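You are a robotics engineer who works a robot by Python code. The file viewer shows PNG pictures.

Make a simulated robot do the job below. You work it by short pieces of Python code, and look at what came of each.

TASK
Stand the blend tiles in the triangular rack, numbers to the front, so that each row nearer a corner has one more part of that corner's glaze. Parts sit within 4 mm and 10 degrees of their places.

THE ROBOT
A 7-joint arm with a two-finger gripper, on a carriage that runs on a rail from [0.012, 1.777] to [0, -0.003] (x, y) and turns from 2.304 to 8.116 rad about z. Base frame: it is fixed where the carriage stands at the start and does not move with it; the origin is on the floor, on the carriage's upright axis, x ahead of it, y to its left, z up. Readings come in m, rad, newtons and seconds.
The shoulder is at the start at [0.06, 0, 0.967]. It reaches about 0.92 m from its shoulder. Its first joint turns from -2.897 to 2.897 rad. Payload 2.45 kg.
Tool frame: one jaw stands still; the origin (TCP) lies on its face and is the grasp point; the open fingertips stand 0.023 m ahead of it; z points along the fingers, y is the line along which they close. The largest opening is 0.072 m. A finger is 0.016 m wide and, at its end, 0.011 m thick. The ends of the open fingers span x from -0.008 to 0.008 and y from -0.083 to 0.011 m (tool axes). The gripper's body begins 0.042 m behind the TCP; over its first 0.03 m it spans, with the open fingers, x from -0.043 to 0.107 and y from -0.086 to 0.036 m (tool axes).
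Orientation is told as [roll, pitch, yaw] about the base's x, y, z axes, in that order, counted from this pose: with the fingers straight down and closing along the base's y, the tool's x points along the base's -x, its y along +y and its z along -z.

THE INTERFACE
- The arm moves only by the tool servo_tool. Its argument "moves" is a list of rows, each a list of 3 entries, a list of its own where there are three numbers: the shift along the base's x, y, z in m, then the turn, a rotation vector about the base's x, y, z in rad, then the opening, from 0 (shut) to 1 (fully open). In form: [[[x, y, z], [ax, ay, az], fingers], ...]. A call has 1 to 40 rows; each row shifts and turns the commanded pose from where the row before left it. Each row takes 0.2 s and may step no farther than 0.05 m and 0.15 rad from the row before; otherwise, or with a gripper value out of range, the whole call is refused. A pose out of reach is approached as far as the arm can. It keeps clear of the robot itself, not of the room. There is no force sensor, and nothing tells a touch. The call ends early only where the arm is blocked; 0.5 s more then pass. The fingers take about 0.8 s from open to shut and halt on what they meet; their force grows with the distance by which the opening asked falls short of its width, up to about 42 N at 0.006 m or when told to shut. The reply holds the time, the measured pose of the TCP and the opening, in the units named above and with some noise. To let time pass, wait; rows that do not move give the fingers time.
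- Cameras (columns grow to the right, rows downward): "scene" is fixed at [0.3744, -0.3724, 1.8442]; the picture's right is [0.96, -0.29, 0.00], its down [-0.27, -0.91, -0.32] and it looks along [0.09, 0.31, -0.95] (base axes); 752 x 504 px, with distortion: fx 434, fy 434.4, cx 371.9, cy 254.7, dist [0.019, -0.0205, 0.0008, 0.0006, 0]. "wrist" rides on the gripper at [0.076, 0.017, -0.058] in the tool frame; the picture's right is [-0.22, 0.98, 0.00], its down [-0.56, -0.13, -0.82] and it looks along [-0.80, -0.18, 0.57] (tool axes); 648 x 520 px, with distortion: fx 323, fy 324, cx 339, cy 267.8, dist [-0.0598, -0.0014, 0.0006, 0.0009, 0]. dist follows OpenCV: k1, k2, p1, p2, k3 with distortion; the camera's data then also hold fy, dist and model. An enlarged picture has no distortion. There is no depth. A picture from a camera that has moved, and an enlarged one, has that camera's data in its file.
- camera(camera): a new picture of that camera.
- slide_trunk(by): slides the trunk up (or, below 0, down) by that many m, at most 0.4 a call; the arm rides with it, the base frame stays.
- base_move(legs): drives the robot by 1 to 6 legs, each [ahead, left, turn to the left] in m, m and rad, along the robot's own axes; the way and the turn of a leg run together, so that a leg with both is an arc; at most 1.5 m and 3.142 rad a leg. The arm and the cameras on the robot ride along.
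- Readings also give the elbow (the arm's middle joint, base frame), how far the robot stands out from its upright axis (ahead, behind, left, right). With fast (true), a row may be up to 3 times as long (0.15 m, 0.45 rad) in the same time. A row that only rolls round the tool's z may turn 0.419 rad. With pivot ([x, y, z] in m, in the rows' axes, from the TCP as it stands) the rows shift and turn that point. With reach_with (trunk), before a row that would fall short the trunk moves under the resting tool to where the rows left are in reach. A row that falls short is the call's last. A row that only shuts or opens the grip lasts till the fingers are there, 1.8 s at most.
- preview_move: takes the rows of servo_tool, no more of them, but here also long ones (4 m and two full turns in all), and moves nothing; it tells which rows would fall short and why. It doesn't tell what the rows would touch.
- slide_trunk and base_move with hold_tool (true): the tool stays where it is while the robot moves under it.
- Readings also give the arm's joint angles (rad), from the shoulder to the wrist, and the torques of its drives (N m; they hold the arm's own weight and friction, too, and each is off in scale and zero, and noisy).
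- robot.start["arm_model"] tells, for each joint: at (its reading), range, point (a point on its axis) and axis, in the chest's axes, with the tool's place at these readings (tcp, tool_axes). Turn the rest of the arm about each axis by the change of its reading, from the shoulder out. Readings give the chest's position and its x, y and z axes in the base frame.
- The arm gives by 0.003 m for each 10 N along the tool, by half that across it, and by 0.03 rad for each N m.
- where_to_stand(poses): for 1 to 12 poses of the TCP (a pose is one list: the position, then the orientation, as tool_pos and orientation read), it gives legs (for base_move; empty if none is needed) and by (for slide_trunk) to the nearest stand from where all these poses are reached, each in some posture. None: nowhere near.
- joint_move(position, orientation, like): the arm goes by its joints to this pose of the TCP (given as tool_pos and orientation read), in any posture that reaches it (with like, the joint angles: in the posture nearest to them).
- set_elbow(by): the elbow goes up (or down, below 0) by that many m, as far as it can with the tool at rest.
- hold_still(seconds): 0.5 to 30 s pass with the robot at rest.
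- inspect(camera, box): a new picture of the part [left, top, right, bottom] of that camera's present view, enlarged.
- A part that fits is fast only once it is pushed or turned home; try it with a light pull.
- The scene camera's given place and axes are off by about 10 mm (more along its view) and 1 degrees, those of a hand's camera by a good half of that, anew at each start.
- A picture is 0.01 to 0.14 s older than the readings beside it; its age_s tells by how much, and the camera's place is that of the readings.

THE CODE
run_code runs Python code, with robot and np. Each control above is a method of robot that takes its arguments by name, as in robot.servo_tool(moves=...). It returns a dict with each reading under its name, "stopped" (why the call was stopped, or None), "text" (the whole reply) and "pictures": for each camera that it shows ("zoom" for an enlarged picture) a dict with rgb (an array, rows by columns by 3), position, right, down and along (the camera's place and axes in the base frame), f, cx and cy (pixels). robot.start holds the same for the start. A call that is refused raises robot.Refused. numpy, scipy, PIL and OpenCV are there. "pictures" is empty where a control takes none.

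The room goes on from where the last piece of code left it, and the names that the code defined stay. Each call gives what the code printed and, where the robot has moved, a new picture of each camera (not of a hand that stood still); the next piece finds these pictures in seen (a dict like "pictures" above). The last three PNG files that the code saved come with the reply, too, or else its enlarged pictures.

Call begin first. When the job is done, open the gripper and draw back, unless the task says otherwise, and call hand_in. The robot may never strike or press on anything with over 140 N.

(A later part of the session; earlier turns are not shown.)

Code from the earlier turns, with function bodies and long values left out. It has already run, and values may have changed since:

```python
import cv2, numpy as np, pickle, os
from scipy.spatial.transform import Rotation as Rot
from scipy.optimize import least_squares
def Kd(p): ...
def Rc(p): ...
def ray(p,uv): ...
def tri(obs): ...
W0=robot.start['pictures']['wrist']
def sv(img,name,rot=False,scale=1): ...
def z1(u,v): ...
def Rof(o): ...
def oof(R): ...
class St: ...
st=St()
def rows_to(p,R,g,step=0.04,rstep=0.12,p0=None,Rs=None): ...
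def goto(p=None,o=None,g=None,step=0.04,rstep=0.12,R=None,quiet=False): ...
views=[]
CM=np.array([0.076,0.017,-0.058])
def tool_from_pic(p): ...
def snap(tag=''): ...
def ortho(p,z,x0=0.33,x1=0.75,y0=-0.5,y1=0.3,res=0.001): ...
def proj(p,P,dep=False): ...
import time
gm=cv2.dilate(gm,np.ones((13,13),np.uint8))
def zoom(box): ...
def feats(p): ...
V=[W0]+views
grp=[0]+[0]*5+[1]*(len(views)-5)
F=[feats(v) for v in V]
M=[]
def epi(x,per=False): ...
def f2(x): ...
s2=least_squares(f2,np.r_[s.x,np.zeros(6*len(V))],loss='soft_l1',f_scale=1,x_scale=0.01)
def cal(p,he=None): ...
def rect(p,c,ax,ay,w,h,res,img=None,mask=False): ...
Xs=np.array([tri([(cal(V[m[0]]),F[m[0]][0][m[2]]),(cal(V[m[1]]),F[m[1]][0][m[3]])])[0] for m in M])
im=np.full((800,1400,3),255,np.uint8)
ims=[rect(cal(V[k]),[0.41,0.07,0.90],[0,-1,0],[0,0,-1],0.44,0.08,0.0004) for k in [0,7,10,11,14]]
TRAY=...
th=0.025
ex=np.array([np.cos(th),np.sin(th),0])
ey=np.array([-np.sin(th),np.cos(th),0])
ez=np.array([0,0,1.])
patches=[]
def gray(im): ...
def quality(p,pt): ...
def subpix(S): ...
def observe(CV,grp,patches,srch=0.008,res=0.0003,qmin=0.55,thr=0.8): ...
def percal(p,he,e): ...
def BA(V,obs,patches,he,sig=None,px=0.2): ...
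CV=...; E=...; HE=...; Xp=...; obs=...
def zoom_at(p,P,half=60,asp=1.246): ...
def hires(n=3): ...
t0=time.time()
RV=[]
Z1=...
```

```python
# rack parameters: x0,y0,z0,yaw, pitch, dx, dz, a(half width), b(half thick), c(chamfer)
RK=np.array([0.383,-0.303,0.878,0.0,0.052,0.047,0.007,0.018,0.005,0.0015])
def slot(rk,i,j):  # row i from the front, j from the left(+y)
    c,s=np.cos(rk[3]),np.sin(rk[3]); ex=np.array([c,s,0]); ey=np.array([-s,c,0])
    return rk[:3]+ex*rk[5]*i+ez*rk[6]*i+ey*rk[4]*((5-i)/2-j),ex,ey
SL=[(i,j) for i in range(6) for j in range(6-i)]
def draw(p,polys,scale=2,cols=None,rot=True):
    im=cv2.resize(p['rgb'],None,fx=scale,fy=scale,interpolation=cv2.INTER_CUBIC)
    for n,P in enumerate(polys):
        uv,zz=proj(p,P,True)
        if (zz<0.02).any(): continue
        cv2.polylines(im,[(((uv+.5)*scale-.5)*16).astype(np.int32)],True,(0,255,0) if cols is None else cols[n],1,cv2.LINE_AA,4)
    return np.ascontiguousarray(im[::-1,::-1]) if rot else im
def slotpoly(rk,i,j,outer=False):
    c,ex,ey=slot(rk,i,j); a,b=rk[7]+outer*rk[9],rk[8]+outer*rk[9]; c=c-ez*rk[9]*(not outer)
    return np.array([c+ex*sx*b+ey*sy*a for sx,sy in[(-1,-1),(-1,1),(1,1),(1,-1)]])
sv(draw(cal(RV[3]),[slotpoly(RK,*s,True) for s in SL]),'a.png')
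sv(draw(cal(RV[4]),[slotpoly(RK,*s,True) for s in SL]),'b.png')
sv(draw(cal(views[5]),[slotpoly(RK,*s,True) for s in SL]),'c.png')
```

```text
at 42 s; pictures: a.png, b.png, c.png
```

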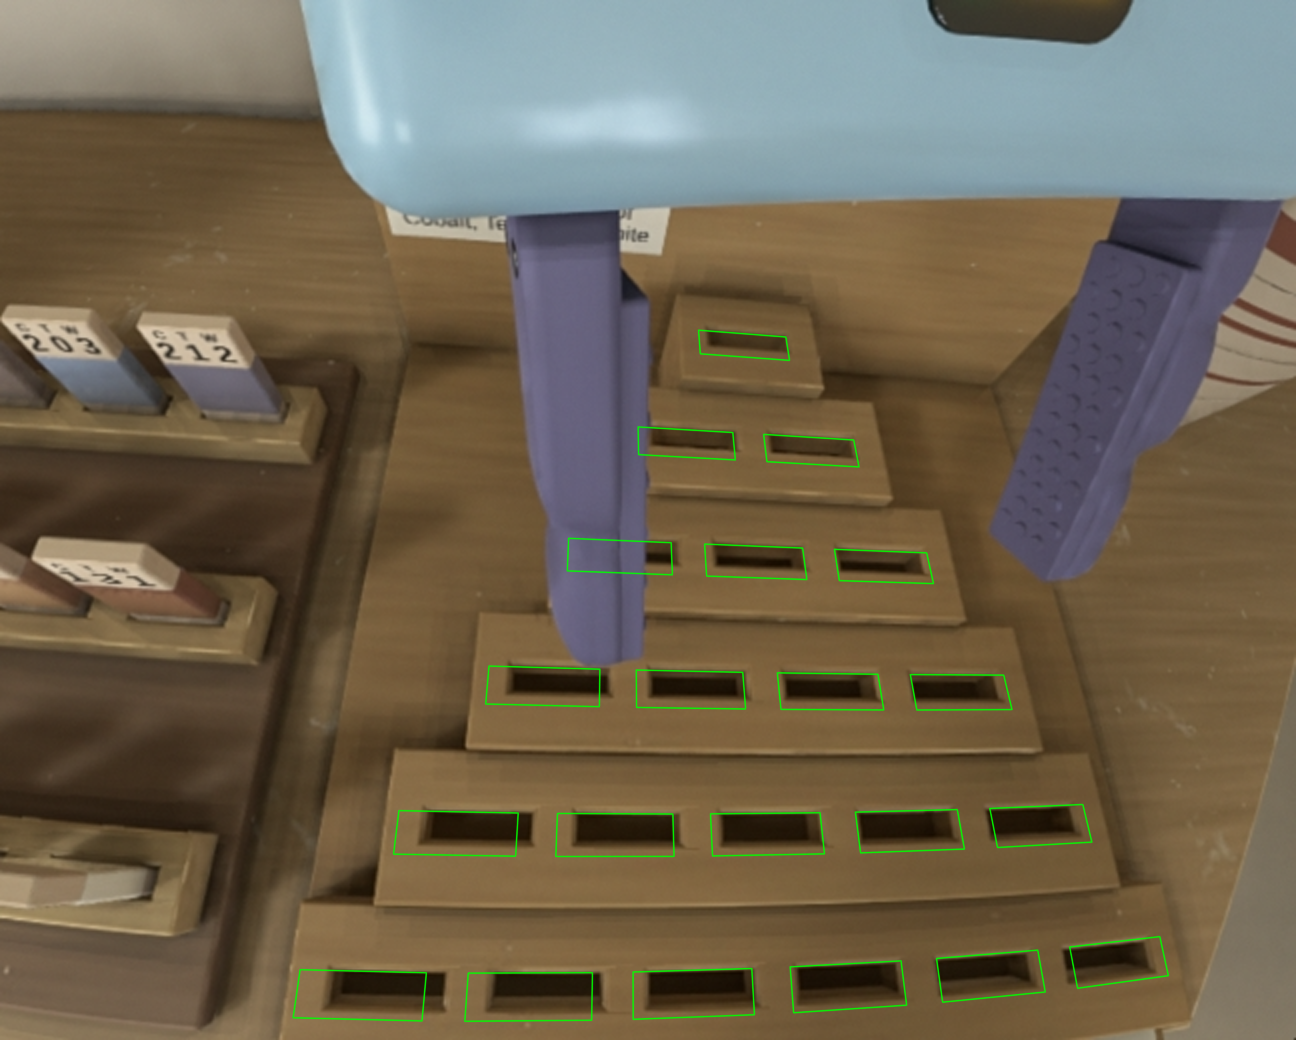

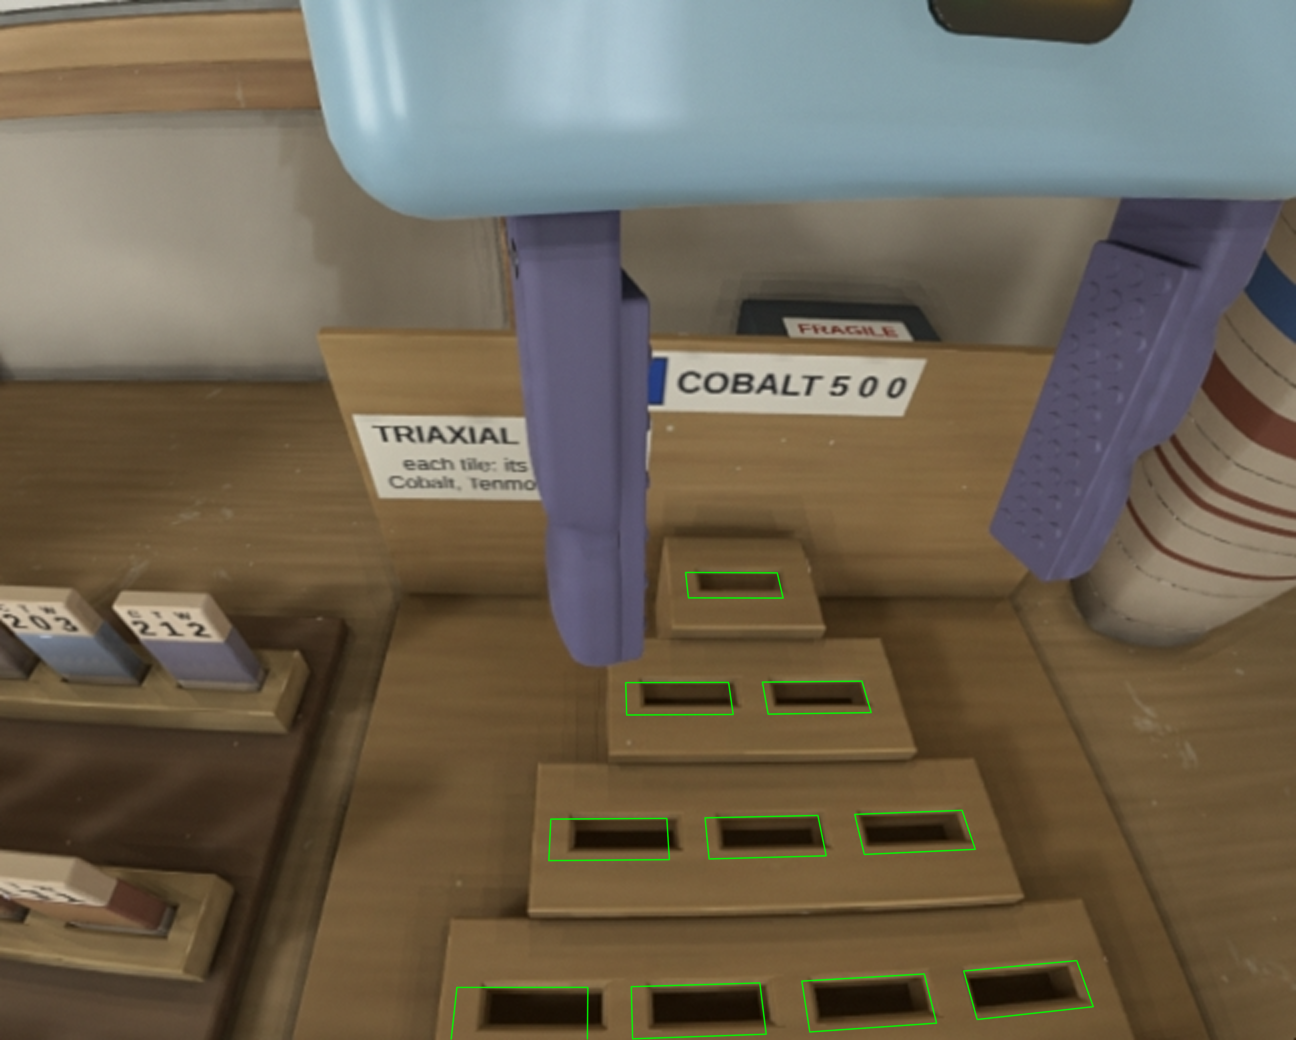

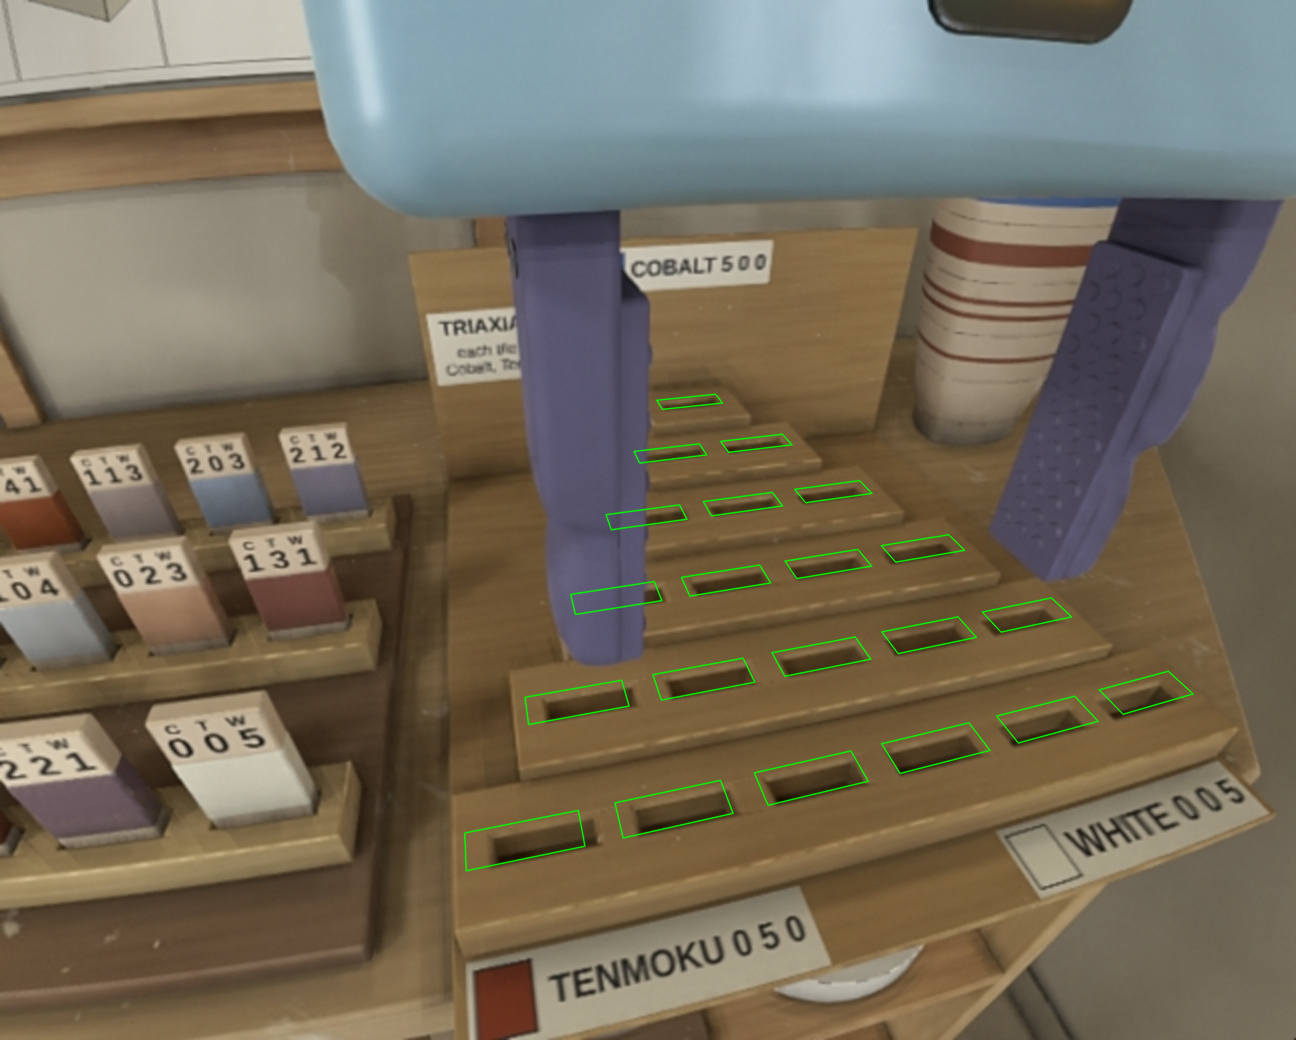

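```python
from scipy.ndimage import gaussian_filter1d
def gmask(p):
    if 'mask' not in p:
        rgb=cv2.GaussianBlur(p['rgb'],(0,0),1.5).astype(int)
        m=((rgb[...,2]>rgb[...,0]+8)&(rgb[...,2]>rgb[...,1]-12)).astype(np.uint8)
        p['mask']=m
    return p['mask']
def sample(p,P,img=None):
    sh=P.shape[:-1]; uv,zz=proj(p,P.reshape(-1,3),True)
    H,W=p['rgb'].shape[:2]
    ok=(zz>0.02)&(uv[:,0]>2)&(uv[:,0]<W-3)&(uv[:,1]>2)&(uv[:,1]<H-3)
    uv[~ok]=0
    m=uv.reshape(sh+(2,)).astype(np.float32)
    v=cv2.remap(p['rgb'].astype(np.float32) if img is None else img,m[...,0],m[...,1],cv2.INTER_CUBIC)
    return v,ok.reshape(sh),m
def edge(p,A,B,n,pol,srch,usemask=True,sig=None,mode='log',ming=0.03):
    # returns pixel of the edge near mid(A,B), offset (m), strength
    mid=(A+B)/2; d=B-A
    q=proj(p,[mid,mid+n*1e-3,mid+d/np.linalg.norm(d)*1e-3]); t=q[2]-q[0]; t/=np.linalg.norm(t); w=q[1]-q[0]
    ppm=abs(w[0]*t[1]-w[1]*t[0])*1e3   # px per m across the edge
    if not np.isfinite(ppm) or ppm<300: return None
    step=0.25/ppm; N=int(srch/step)+14
    s=np.arange(-N,N+1)*step
    P=A[None,None]+np.linspace(0,1,15)[:,None,None]*d+s[None,:,None]*n
    v,ok,m=sample(p,P)
    if not ok.all(): return None
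    if usemask:
        mk=gm if 'dist' in p and p.get('open',True) else cv2.dilate(gmask(p),np.ones((5,5),np.uint8))
        if cv2.remap(mk,m[...,0],m[...,1],cv2.INTER_NEAREST).any(): return None
    prof=np.median(v,0)
    if pol==0:
        g=np.linalg.norm(gaussian_filter1d(prof,sig or 3,axis=0,order=1),axis=1)/prof.mean()*4
    else:
        y=prof.mean(1); g=pol*gaussian_filter1d(y,sig or 3,order=1)/y.mean()*4
    k=12+np.argmax(g[12:-12])
    if k<=12 or k>=len(g)-13 or g[k]<ming: return None
    o=s[k]+step*0.5*(g[k-1]-g[k+1])/(g[k-1]-2*g[k]+g[k+1])
    return proj(p,mid+o*n)[0],o,g[k]
def slot_edge(rk,i,j,kind,campos):
    c,ex,ey=slot(rk,i,j); a,b,ch=rk[7:10]; ci=c-ez*ch; v=campos-c
    if kind=='near':
        if -v@ex-b>v[2]: c0=c-ex*(b+ch)
        else: c0=ci-ex*b
        return c0-ey*a*.6,c0+ey*a*.6,ex,-1
    if kind=='far':
        c0=ci+ex*b; return c0-ey*a*.6,c0+ey*a*.6,ex,1
    sg=1 if kind=='left' else -1
    c0=c+sg*ey*(a+ch) if sg*v@ey-a>v[2] else ci+sg*ey*a
    return c0-ex*b*.6,c0+ex*b*.4,sg*ey,1
def rack_obs(p,rk,srch,slots=SL,far=False,both=False):
    out=[]
    for i,j in slots:
        c,ex,ey=slot(rk,i,j); v=p['position']-c
        if np.linalg.norm(v)>0.33 or v[2]/np.linalg.norm(v)<0.5: continue
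        kinds=['near']+(['far'] if far else [])
        if v@ey>-rk[7]-0.005 or both: kinds.append('left')
        if v@ey<rk[7]+0.005 or both: kinds.append('right')
        for k in kinds:
            A,B,n,pol=slot_edge(rk,i,j,k,p['position'])
            e=edge(p,A,B,n,pol,srch if k!='far' else min(srch,0.001))
            if e is not None: out.append((i,j,k,e[0],e[1],e[2]))
    return out
def linres(p,AB,uv):
    AB=np.array(AB); mid=AB.mean(1); d=AB[:,1]-AB[:,0]
    q0=proj(p,mid); t=proj(p,mid+d*0.05)-q0; t/=np.linalg.norm(t,axis=1)[:,None]
    w=np.array(uv)-q0
    return w[:,0]*t[:,1]-w[:,1]*t[:,0]
def rack_res(p,rk,ob):
    return linres(p,[slot_edge(rk,o[0],o[1],o[2],p['position'])[:2] for o in ob],[o[3] for o in ob])
RK=np.array([0.3838,-0.3055,0.878,0.0,0.050,0.047,0.007,0.0172,0.0048,0.0015])
VR=[v for v in views[5:] if len(rack_obs(cal(v),RK,0.003))>=8]
ER=np.zeros((len(VR),6))
for it,srch in enumerate([0.0035,0.002,0.0015]):
    OB=[rack_obs(percal(v,HE,e),RK,srch) for v,e in zip(VR,ER)]
    def f(x):
        rk=RK.copy(); rk[:8]=x[:8]; E=x[8:].reshape(-1,6)
        return np.concatenate([rack_res(percal(v,HE,e),rk,ob)/0.2 for v,e,ob in zip(VR,E,OB)]+[(E/np.repeat([0.0015,0.0006],3)).ravel()])
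    s=least_squares(f,np.r_[RK[:8],ER.ravel()],loss='soft_l1',x_scale=0.001,max_nfev=12)
    RK[:8]=s.x[:8]; ER=s.x[8:].reshape(-1,6); n=sum(map(len,OB))
    print(RK,n,np.median(np.abs(s.fun[:n]))*0.2)
print(np.c_[ER*1e3,list(map(len,OB))])
sv(draw(percal(VR[-2],HE,ER[-2]),[slotpoly(RK,*s) for s in SL]),'a.png')
```

```text
[ 0.3824 -0.3048  0.8767 -0.0025  0.0497  0.0482  0.0067  0.0175  0.0048  0.0015] 168 0.18553254890249649
[ 0.3821 -0.3048  0.8761 -0.0054  0.0498  0.0483  0.0066  0.0175  0.0048  0.0015] 178 0.12216976054622919
[ 0.3821 -0.3048  0.876  -0.0053  0.0498  0.0483  0.0066  0.0175  0.0048  0.0015] 177 0.12604446664335328
[[ 0.7696 -0.2208 -0.8618  0.0918 -0.645   0.4025 23.    ]
 [-0.7756 -1.0299  0.6278  0.1517 -0.1851  1.1154  9.    ]
 [ 0.0263 -0.3998  0.9173 -0.6428 -0.1179  1.1869 26.    ]
 [-1.3439  0.1931  0.3587 -0.9916 -0.2859 -0.0167 26.    ]
 [-0.3944 -0.1749  1.4385  0.5853  0.3917 -0.9164 33.    ]
 [-0.1693  0.5241 -2.6497 -0.131   0.2761 -1.2716 41.    ]
 [ 2.4365 -0.357  -2.8601  0.5967  0.5644 -0.407  19.    ]]
at 42 s; pictures: a.png
```

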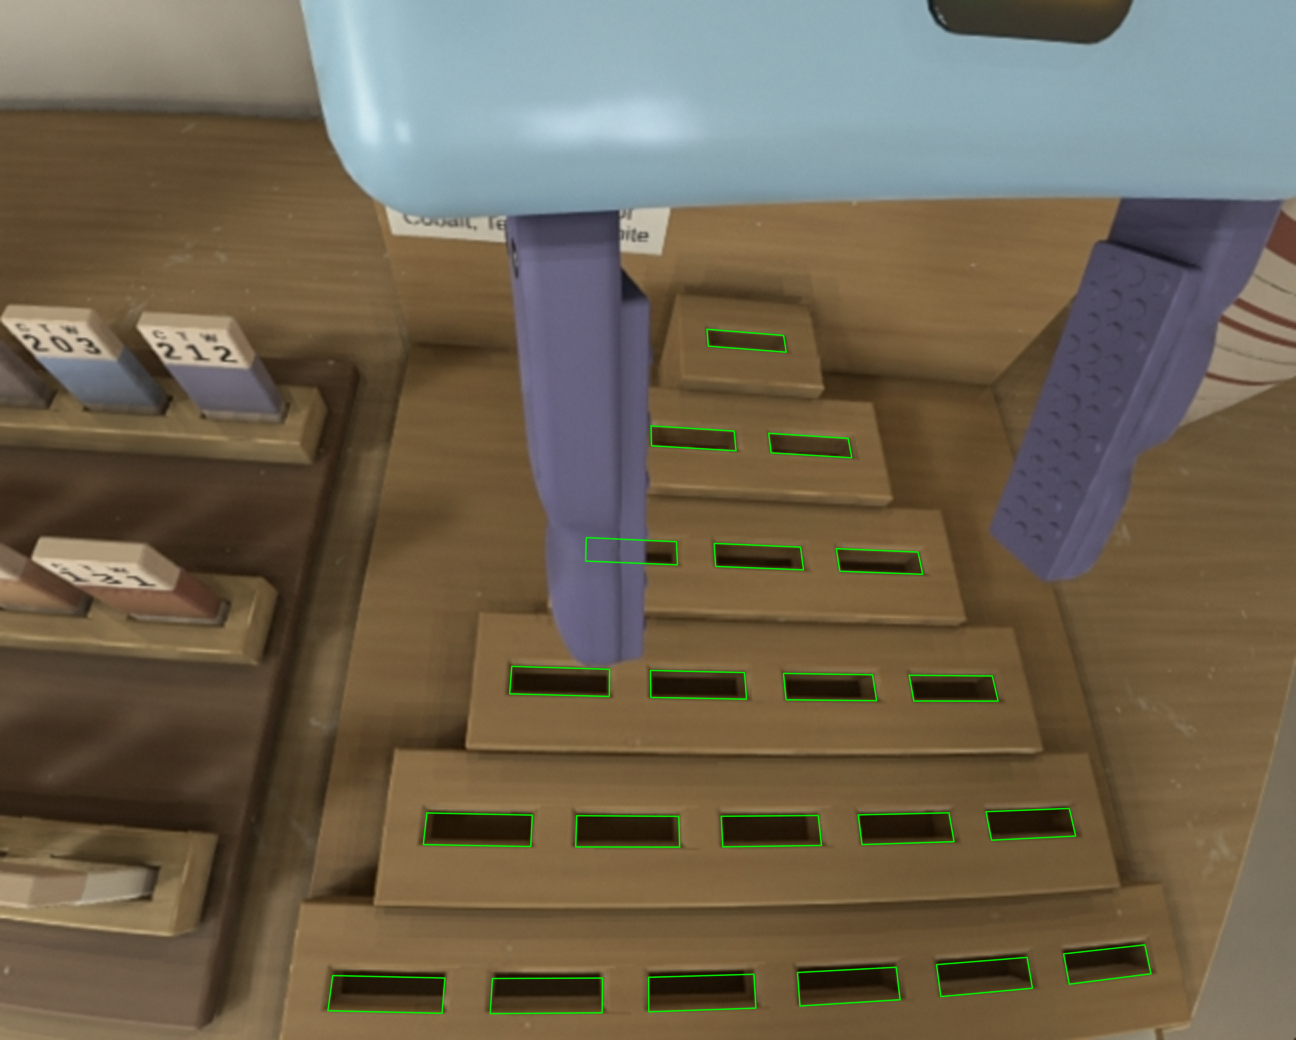

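```python
def hit(p,uv,axis,val):
    v=ray(p,uv)[0]; return p['position']+v*(val-p['position'][axis])/v[axis]
q=percal(VR[-1],HE,ER[-1])
print('backboard top',hit(q,(488,352),0,0.654),hit(q,(150,344),0,0.654), 'base',hit(q,(448,221),0,0.654))
q=percal(Z1,HE,ER[2])
def z1(u,v): return (647.5-u/1.5,519.5-v/1.5)
for nm,uv in[('inner near left',(295,438)),('inner far left',(289,315)),('inner far right',(750,332)),('inner near right',(764,453))]: print(nm,hit(q,z1(*uv),2,0.8745))
for nm,uv in[('outer near left',(278,455)),('outer far left',(273,290)),('outer far right',(777,308)),('outer near right',(797,470))]: print(nm,hit(q,z1(*uv),2,0.876))
print(slot(RK,0,2)[0])
c=slot(RK,0,2)[0]
print('floor',hit(q,z1(698,375),1,c[1]-RK[7]),hit(q,z1(698,375),0,c[0]+RK[8]))
goto([0.46,-0.2,1.06],[0,0.1,0.1])
goto([0.40,-0.07,1.02],[0,0,0.025],g=0.56); robot.hold_still(seconds=0.5)
p=snap('fing'); sv(p['rgb'],'a.png',True,1.5)
z=zoom([190,160,410,340]); ZF=z
fp=lambda R,P,pts:P+np.array(pts)@R.T
MR=Rof([0,0,0]).T@Rc(W0)  # provisional mount rotation
print(Rot.from_matrix(MR).as_rotvec())
sv(z['rgb'],'b.png',True,1.5)
```

```text
backboard top [ 0.654  -0.1492  1.0058] [ 0.654  -0.3893  1.0043] base [ 0.654  -0.145   0.8542]
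inner near left [ 0.3787 -0.2621  0.8745]
inner far left [ 0.3878 -0.2621  0.8745]
inner far right [ 0.3876 -0.2973  0.8745]
inner near right [ 0.3785 -0.2972  0.8745]
outer near left [ 0.3771 -0.2605  0.876 ]
outer far left [ 0.3893 -0.2607  0.876 ]
outer far right [ 0.389 -0.299  0.876]
outer near right [ 0.3769 -0.2989  0.876 ]
[ 0.3823 -0.2799  0.876 ]
floor [ 0.3876 -0.2974  0.8624] [ 0.3871 -0.2967  0.8641]
at [ 0.4589 -0.2011  1.0603] err mm [-1.1 -1.1  0.3] rot err [ 0.0013 -0.0029 -0.0001] w 0.0722
at [ 0.3983 -0.0717  1.0223] err mm [-1.7 -1.7  2.3] rot err [ 0.004  -0.0009  0.004 ] w 0.0396
[-0.6829 -0.8522  1.6347]
at 45 s; pictures: scene, wrist, a.png, b.png
```

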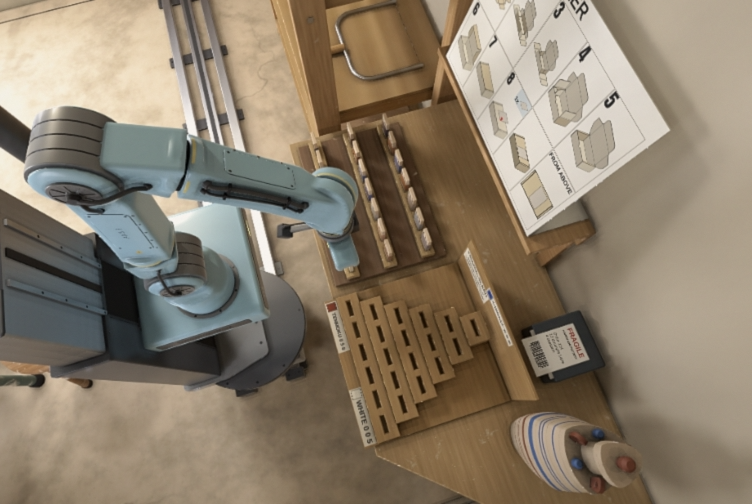

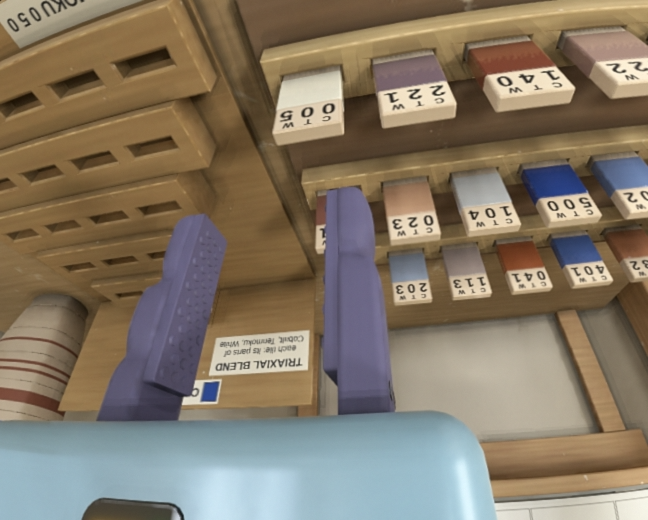

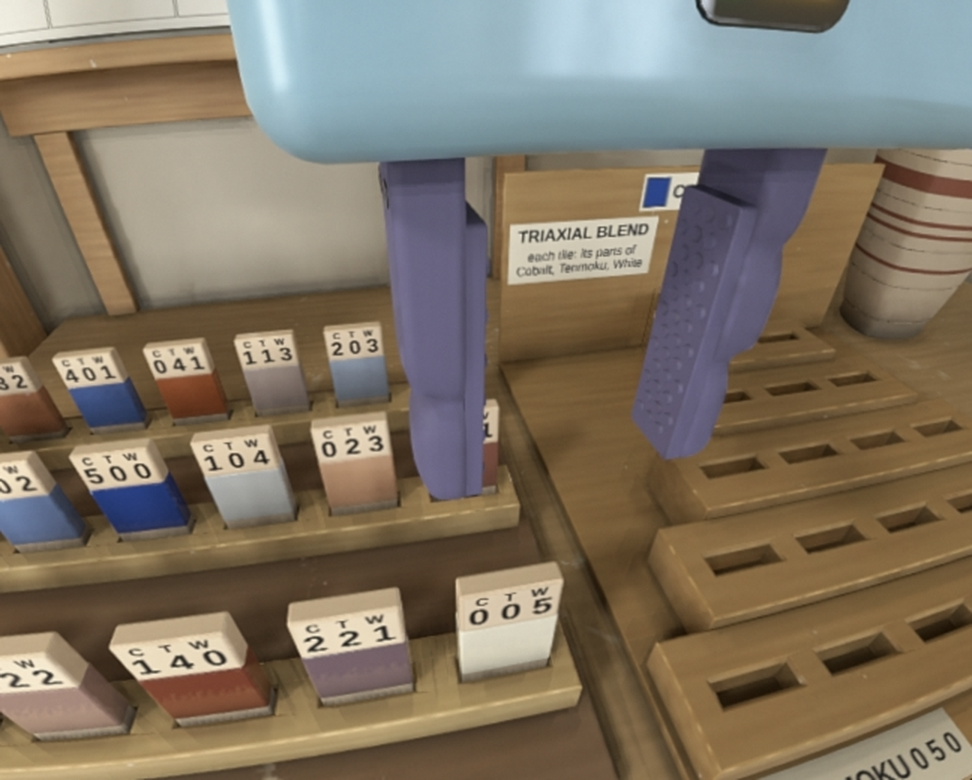

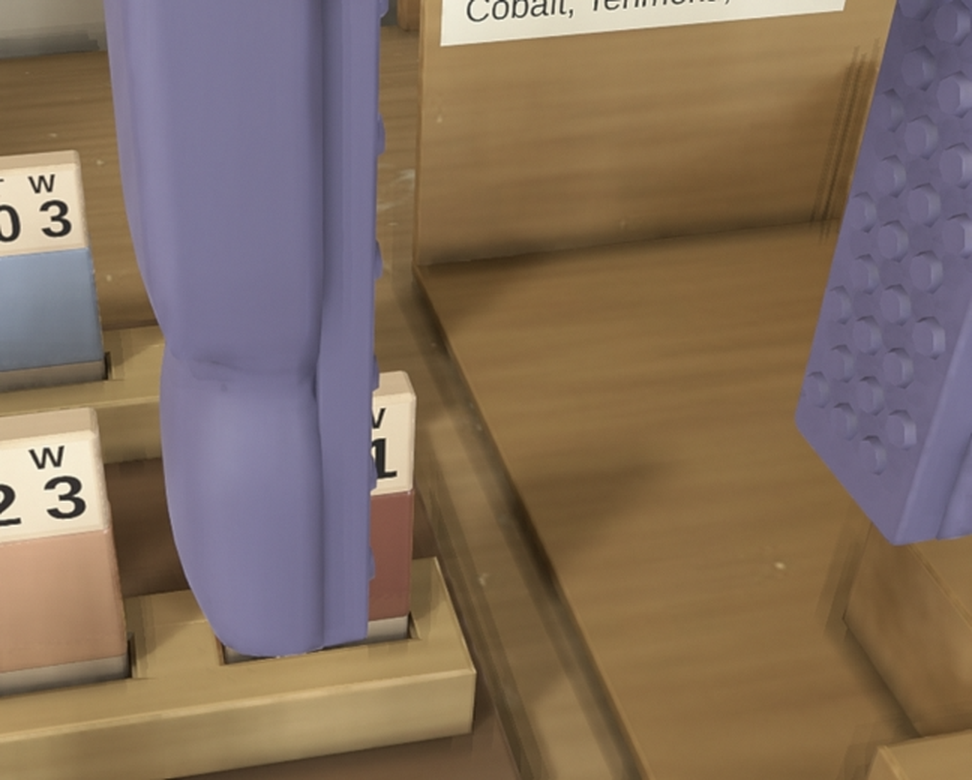

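```python
MR=Rof([0,0,0]).T@Rc(W0); U_,_,Vt_=np.linalg.svd(MR); MR=U_@Vt_
print(np.mean([Rot.from_matrix(Rof(v['r']['orientation']).T@Rc(v)@MR.T).as_rotvec() for v in views],0), np.mean([Rof(v['r']['orientation']).T@(v['position']-np.array(v['r']['tool_pos'])) for v in views],0))
def intool(p,he=None):
    q=dict(p); q['position']=CM.copy(); q['right'],q['down'],q['along']=MR.T; return cal(q,he)
def toolpose(p):  # tool pose that goes with a (raw) picture
    R=Rc(p)@MR.T; U,_,Vt=np.linalg.svd(R); R=U@Vt
    return p['position']-R@CM,R
q=intool(ZF); print(q['position'])
print('fixed tip',hit(q,z1(367,638),2,0.023),hit(q,z1(367,638),0,0.008))
print('mov near',hit(q,z1(897,545),2,0.023),'far',hit(q,z1(797,418),2,0.023))
for uv in[(225,645),(190,590),(168,500),(161,400),(163,345),(135,230),(112,60)]: print(uv,[hit(q,z1(*uv),0,x)*1e3 for x in(0.008,0.004,0,-0.008)])
for uv in[(368,600),(372,420),(376,200),(378,50)]: print(uv,hit(q,z1(*uv),0,0.008)*1e3)
goto(g=0.0); goto(); robot.hold_still(seconds=0.5); print(st.last['gripper_width'])
z=zoom([230,160,450,400]); ZC=z; sv(z['rgb'],'a.png',True,1.5)
goto(g=1.0); goto(); robot.hold_still(seconds=0.5); print(st.last['gripper_width'])
z=zoom([30,200,230,400]); ZO=z; sv(z['rgb'],'b.png',True,1.5)
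```

```text
[-0.0002  0.0008 -0.0002] [ 0.0745  0.0166 -0.0574]
[ 0.0726  0.0192 -0.0527]
fixed tip [0.0069 0.0013 0.023 ] [0.008  0.0016 0.0218]
mov near [ 0.007  -0.0409  0.023 ] far [-0.0089 -0.0411  0.023 ]
(225, 645) [array([ 8.    , 11.7369, 19.9379]), array([ 4.    , 11.2748, 24.4368]), array([ 0.    , 10.8126, 28.9357]), array([-8.    ,  9.8882, 37.9336])]
(190, 590) [array([ 8.    , 13.8137, 14.1019]), array([ 4.    , 13.4802, 18.2392]), array([ 0.    , 13.1467, 22.3766]), array([-8.    , 12.4797, 30.6513])]
(168, 500) [array([ 8.    , 14.7118,  5.9226]), array([ 4.    , 14.434 ,  9.5532]), array([ 0.    , 14.1561, 13.1839]), array([-8.    , 13.6004, 20.4451])]
(161, 400) [array([ 8.    , 14.5819, -2.0219]), array([ 4.    , 14.296 ,  1.1165]), array([ 0.    , 14.0101,  4.2549]), array([-8.    , 13.4383, 10.5317])]
(163, 345) [array([ 8.    , 14.1812, -5.9915]), array([ 4.    , 13.8704, -3.0991]), array([ 0.    , 13.5597, -0.2066]), array([-8.    , 12.9382,  5.5783])]
(135, 230) [array([  8.    ,  15.1498, -13.882 ]), array([  4.    ,  14.899 , -11.4784]), array([ 0.    , 14.6483, -9.0748]), array([-8.    , 14.1469, -4.2676])]
(112, 60) [array([  8.    ,  15.481 , -23.8877]), array([  4.    ,  15.2508, -22.104 ]), array([  0.    ,  15.0206, -20.3203]), array([ -8.    ,  14.5602, -16.7529])]
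(368, 600) [ 8.      1.6236 17.9266]
(372, 420) [8.     1.6019 1.9014]
(376, 200) [  8.      1.632 -13.957]
(378, 50) [  8.       1.6885 -22.9913]
at [ 0.3991 -0.0727  1.0225] err mm [-0.9 -2.7  2.5] rot err [ 0.004  -0.0009  0.004 ] w 0.0002
at [ 0.3991 -0.0727  1.0225] err mm [-0.9 -2.7  2.5] rot err [ 0.004  -0.0009  0.004 ] w 0.0002
0.0002
at [ 0.3991 -0.0727  1.0225] err mm [-0.9 -2.7  2.5] rot err [ 0.004  -0.0009  0.004 ] w 0.072
at [ 0.3991 -0.0727  1.0225] err mm [-0.9 -2.7  2.5] rot err [ 0.004  -0.0009  0.004 ] w 0.072
0.072
at 48 s; pictures: scene, wrist, a.png, b.png
```

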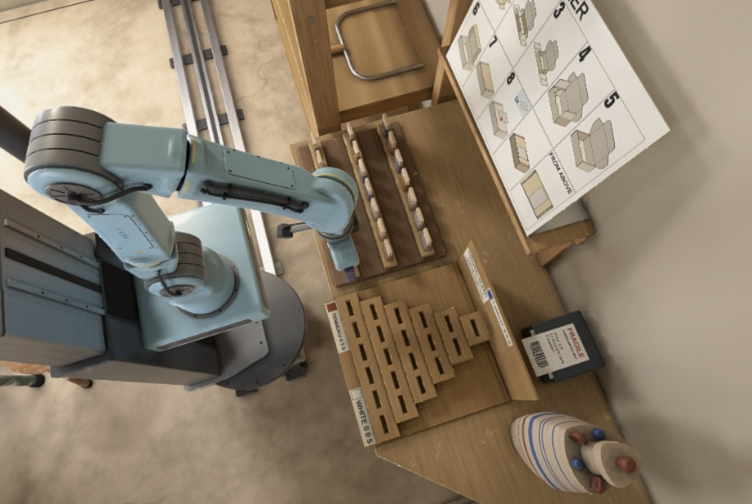

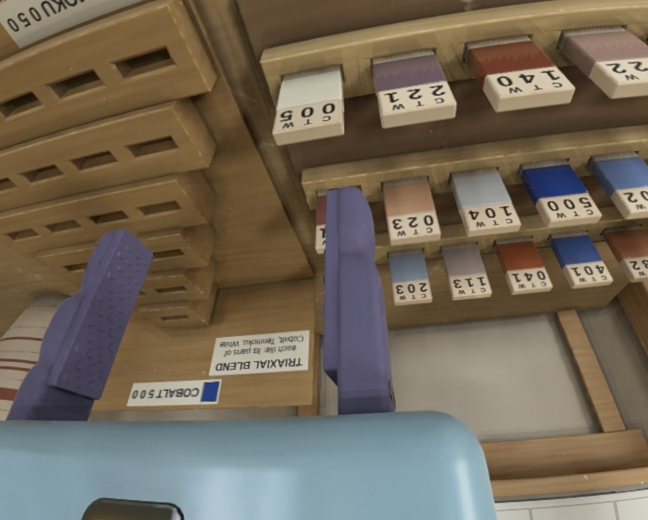

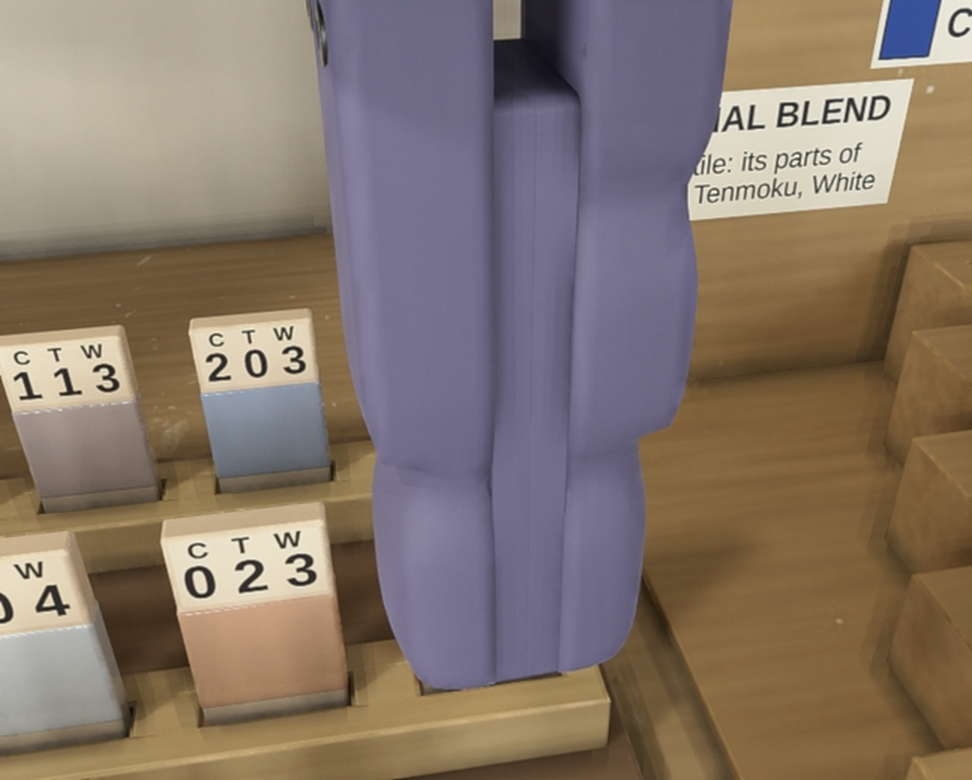

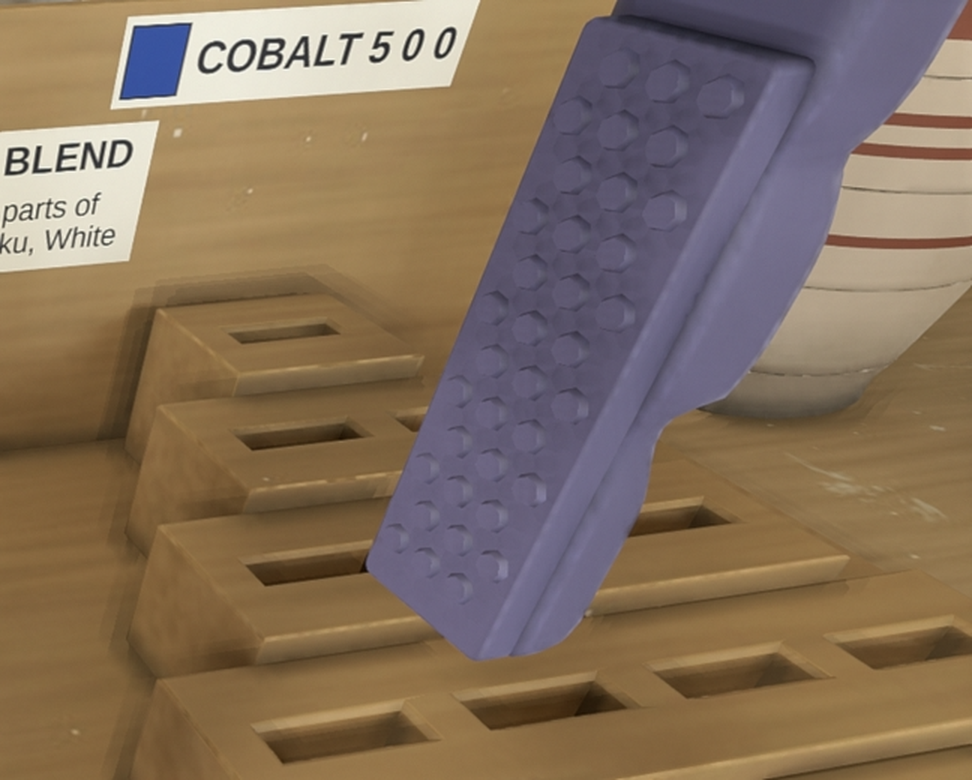

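```python
q=intool(ZO); print('open near',hit(q,z1(478,660),2,0.023),'far',hit(q,z1(367,568),2,0.023),'top near',hit(q,z1(775,62),0,0.007),'top far',hit(q,z1(590,18),0,-0.009))
q=intool(ZC); print('closed',hit(q,z1(527,678),2,0.023),hit(q,z1(536,110),0,0.007))
ims=[]
for g in[0.75,0.56,0.45,0.3,0.45,0.56]:
    goto(g=g,quiet=True); r=robot.hold_still(seconds=0.6)
    z=zoom([130,170,340,270]); q=intool(z)
    im=rect(q,[0.007,-0.025,0.016],[0,-1,0],[0,0,1],0.09,0.02,0.0001)
    for y in np.arange(-0.065,0.02,0.005):
        u=int((0.02-y)/0.0001); cv2.line(im,(u,180),(u,200),(255,255,0),1)
    u=int((0.02+r['gripper_width'])/0.0001); cv2.line(im,(u,0),(u,200),(255,0,0),1); cv2.line(im,(200,0),(200,200),(255,0,0),1)
    cv2.putText(im,'%.2f %.4f'%(g,r['gripper_width']),(220,30),0,.7,(0,0,0),2); ims.append(im)
sv(np.vstack(ims),'a.png')
```

```text
open near [ 0.0069 -0.0732  0.023 ] far [-0.0082 -0.0729  0.023 ] top near [ 0.007  -0.0725 -0.032 ] top far [-0.009  -0.0736 -0.0317]
closed [0.0072 0.0015 0.023 ] [ 0.007   0.0016 -0.0312]
at 55 s; pictures: scene, wrist, a.png
```

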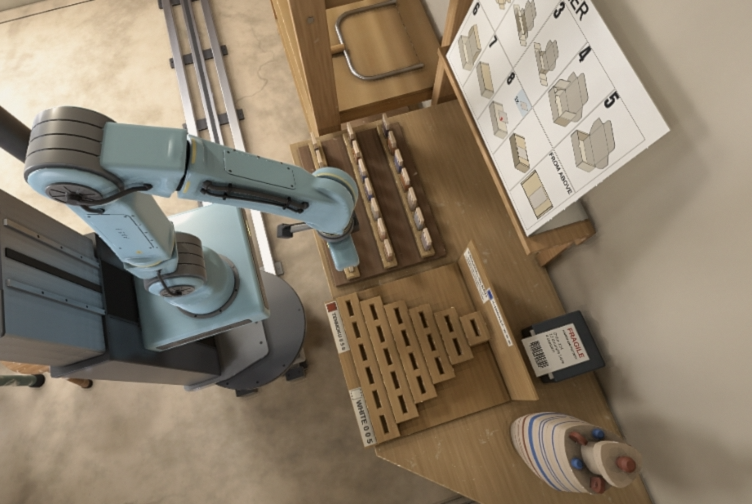

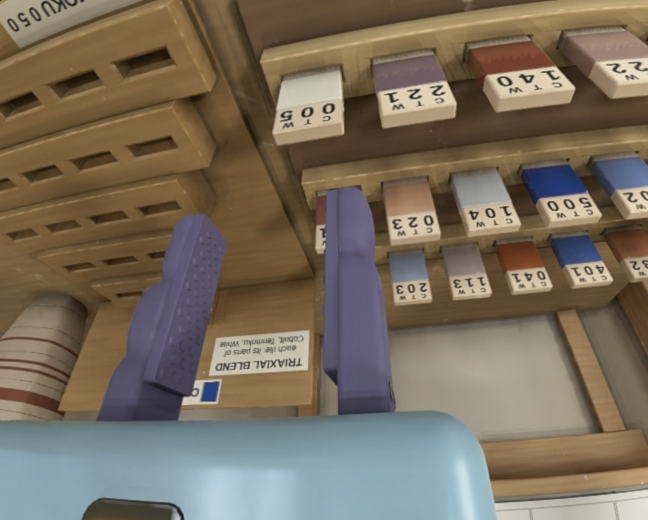

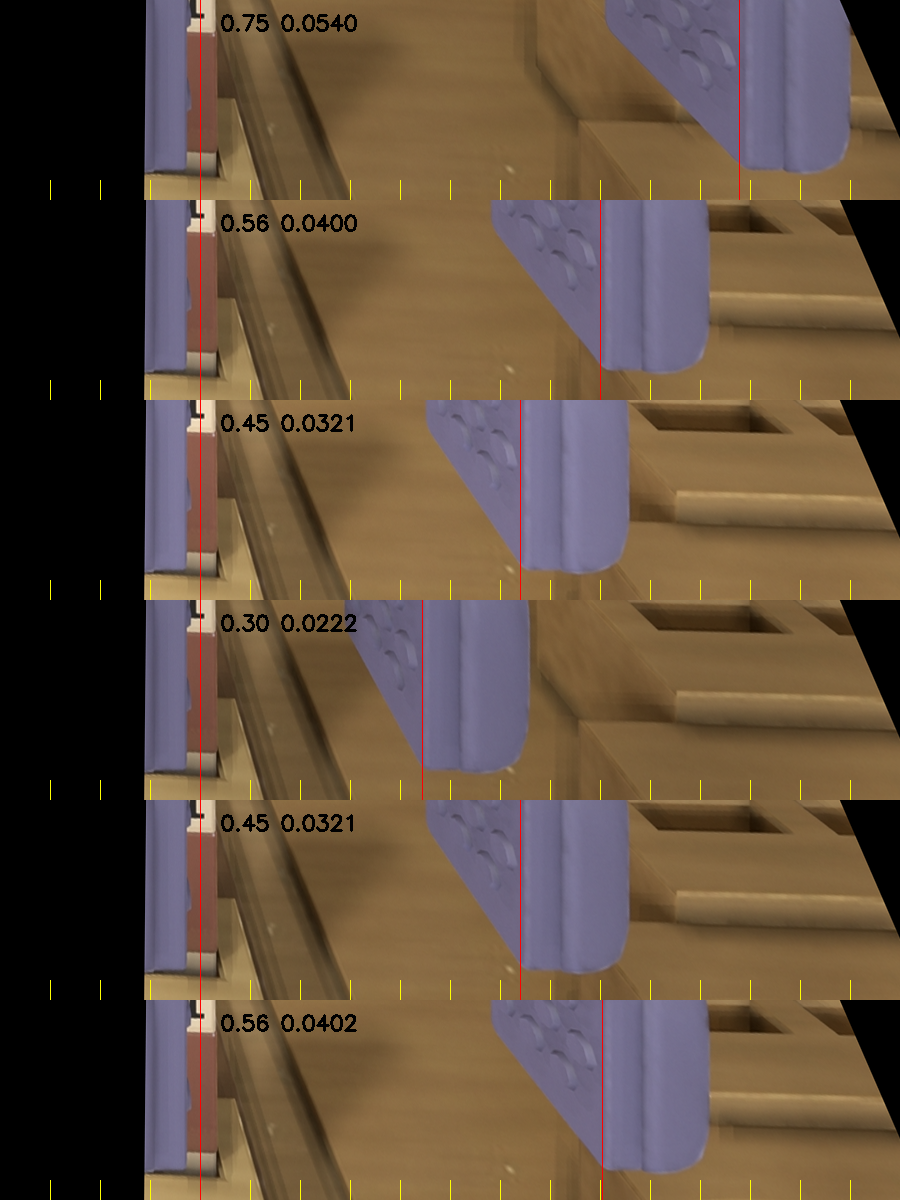

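```python
TV=[]
for P,O in [([0.47,0.075,1.0],[0,0,0.025]),([0.50,0.135,1.0],[0,0.3,0.1]),([0.43,0.04,0.99],[0,-0.15,0.3])]:
    goto(P,O); robot.hold_still(seconds=0.5); p=snap('tile'); p['open']=False
    z=zoom_at(p,[0.50,0.07,0.912],75); TV.append(z)
ims=[]
for z in TV:
    q=cal(z); th=0.02; ex=np.array([np.cos(th),np.sin(th),0]); ey=np.array([-np.sin(th),np.cos(th),0])
    a=rect(q,[0.5002,0.0702,0.91],-ey,-ez,0.06,0.08,0.000125)
    for k in range(0,640,40): cv2.line(a,(0,k),(8,k),(0,255,0))
    for k in range(0,480,40): cv2.line(a,(k,0),(k,8),(0,255,0))
    ims.append(a)
sv(np.hstack(ims),'a.png')
sv(np.hstack([z['rgb'][::-1,::-1] for z in TV]),'b.png')
```

```text
at [0.4705 0.0762 0.9994] err mm [ 0.5  1.2 -0.6] rot err [ 0.003  -0.0009  0.004 ] w 0.0402
at [0.4997 0.134  0.9988] err mm [-0.3 -1.  -1.2] rot err [ 0.0015  0.0042 -0.0026] w 0.0402
at [0.4307 0.0391 0.9896] err mm [ 0.7 -0.9 -0.4] rot err [-0.     0.     0.001] w 0.0402
at 61 s; pictures: scene, wrist, a.png, b.png
```

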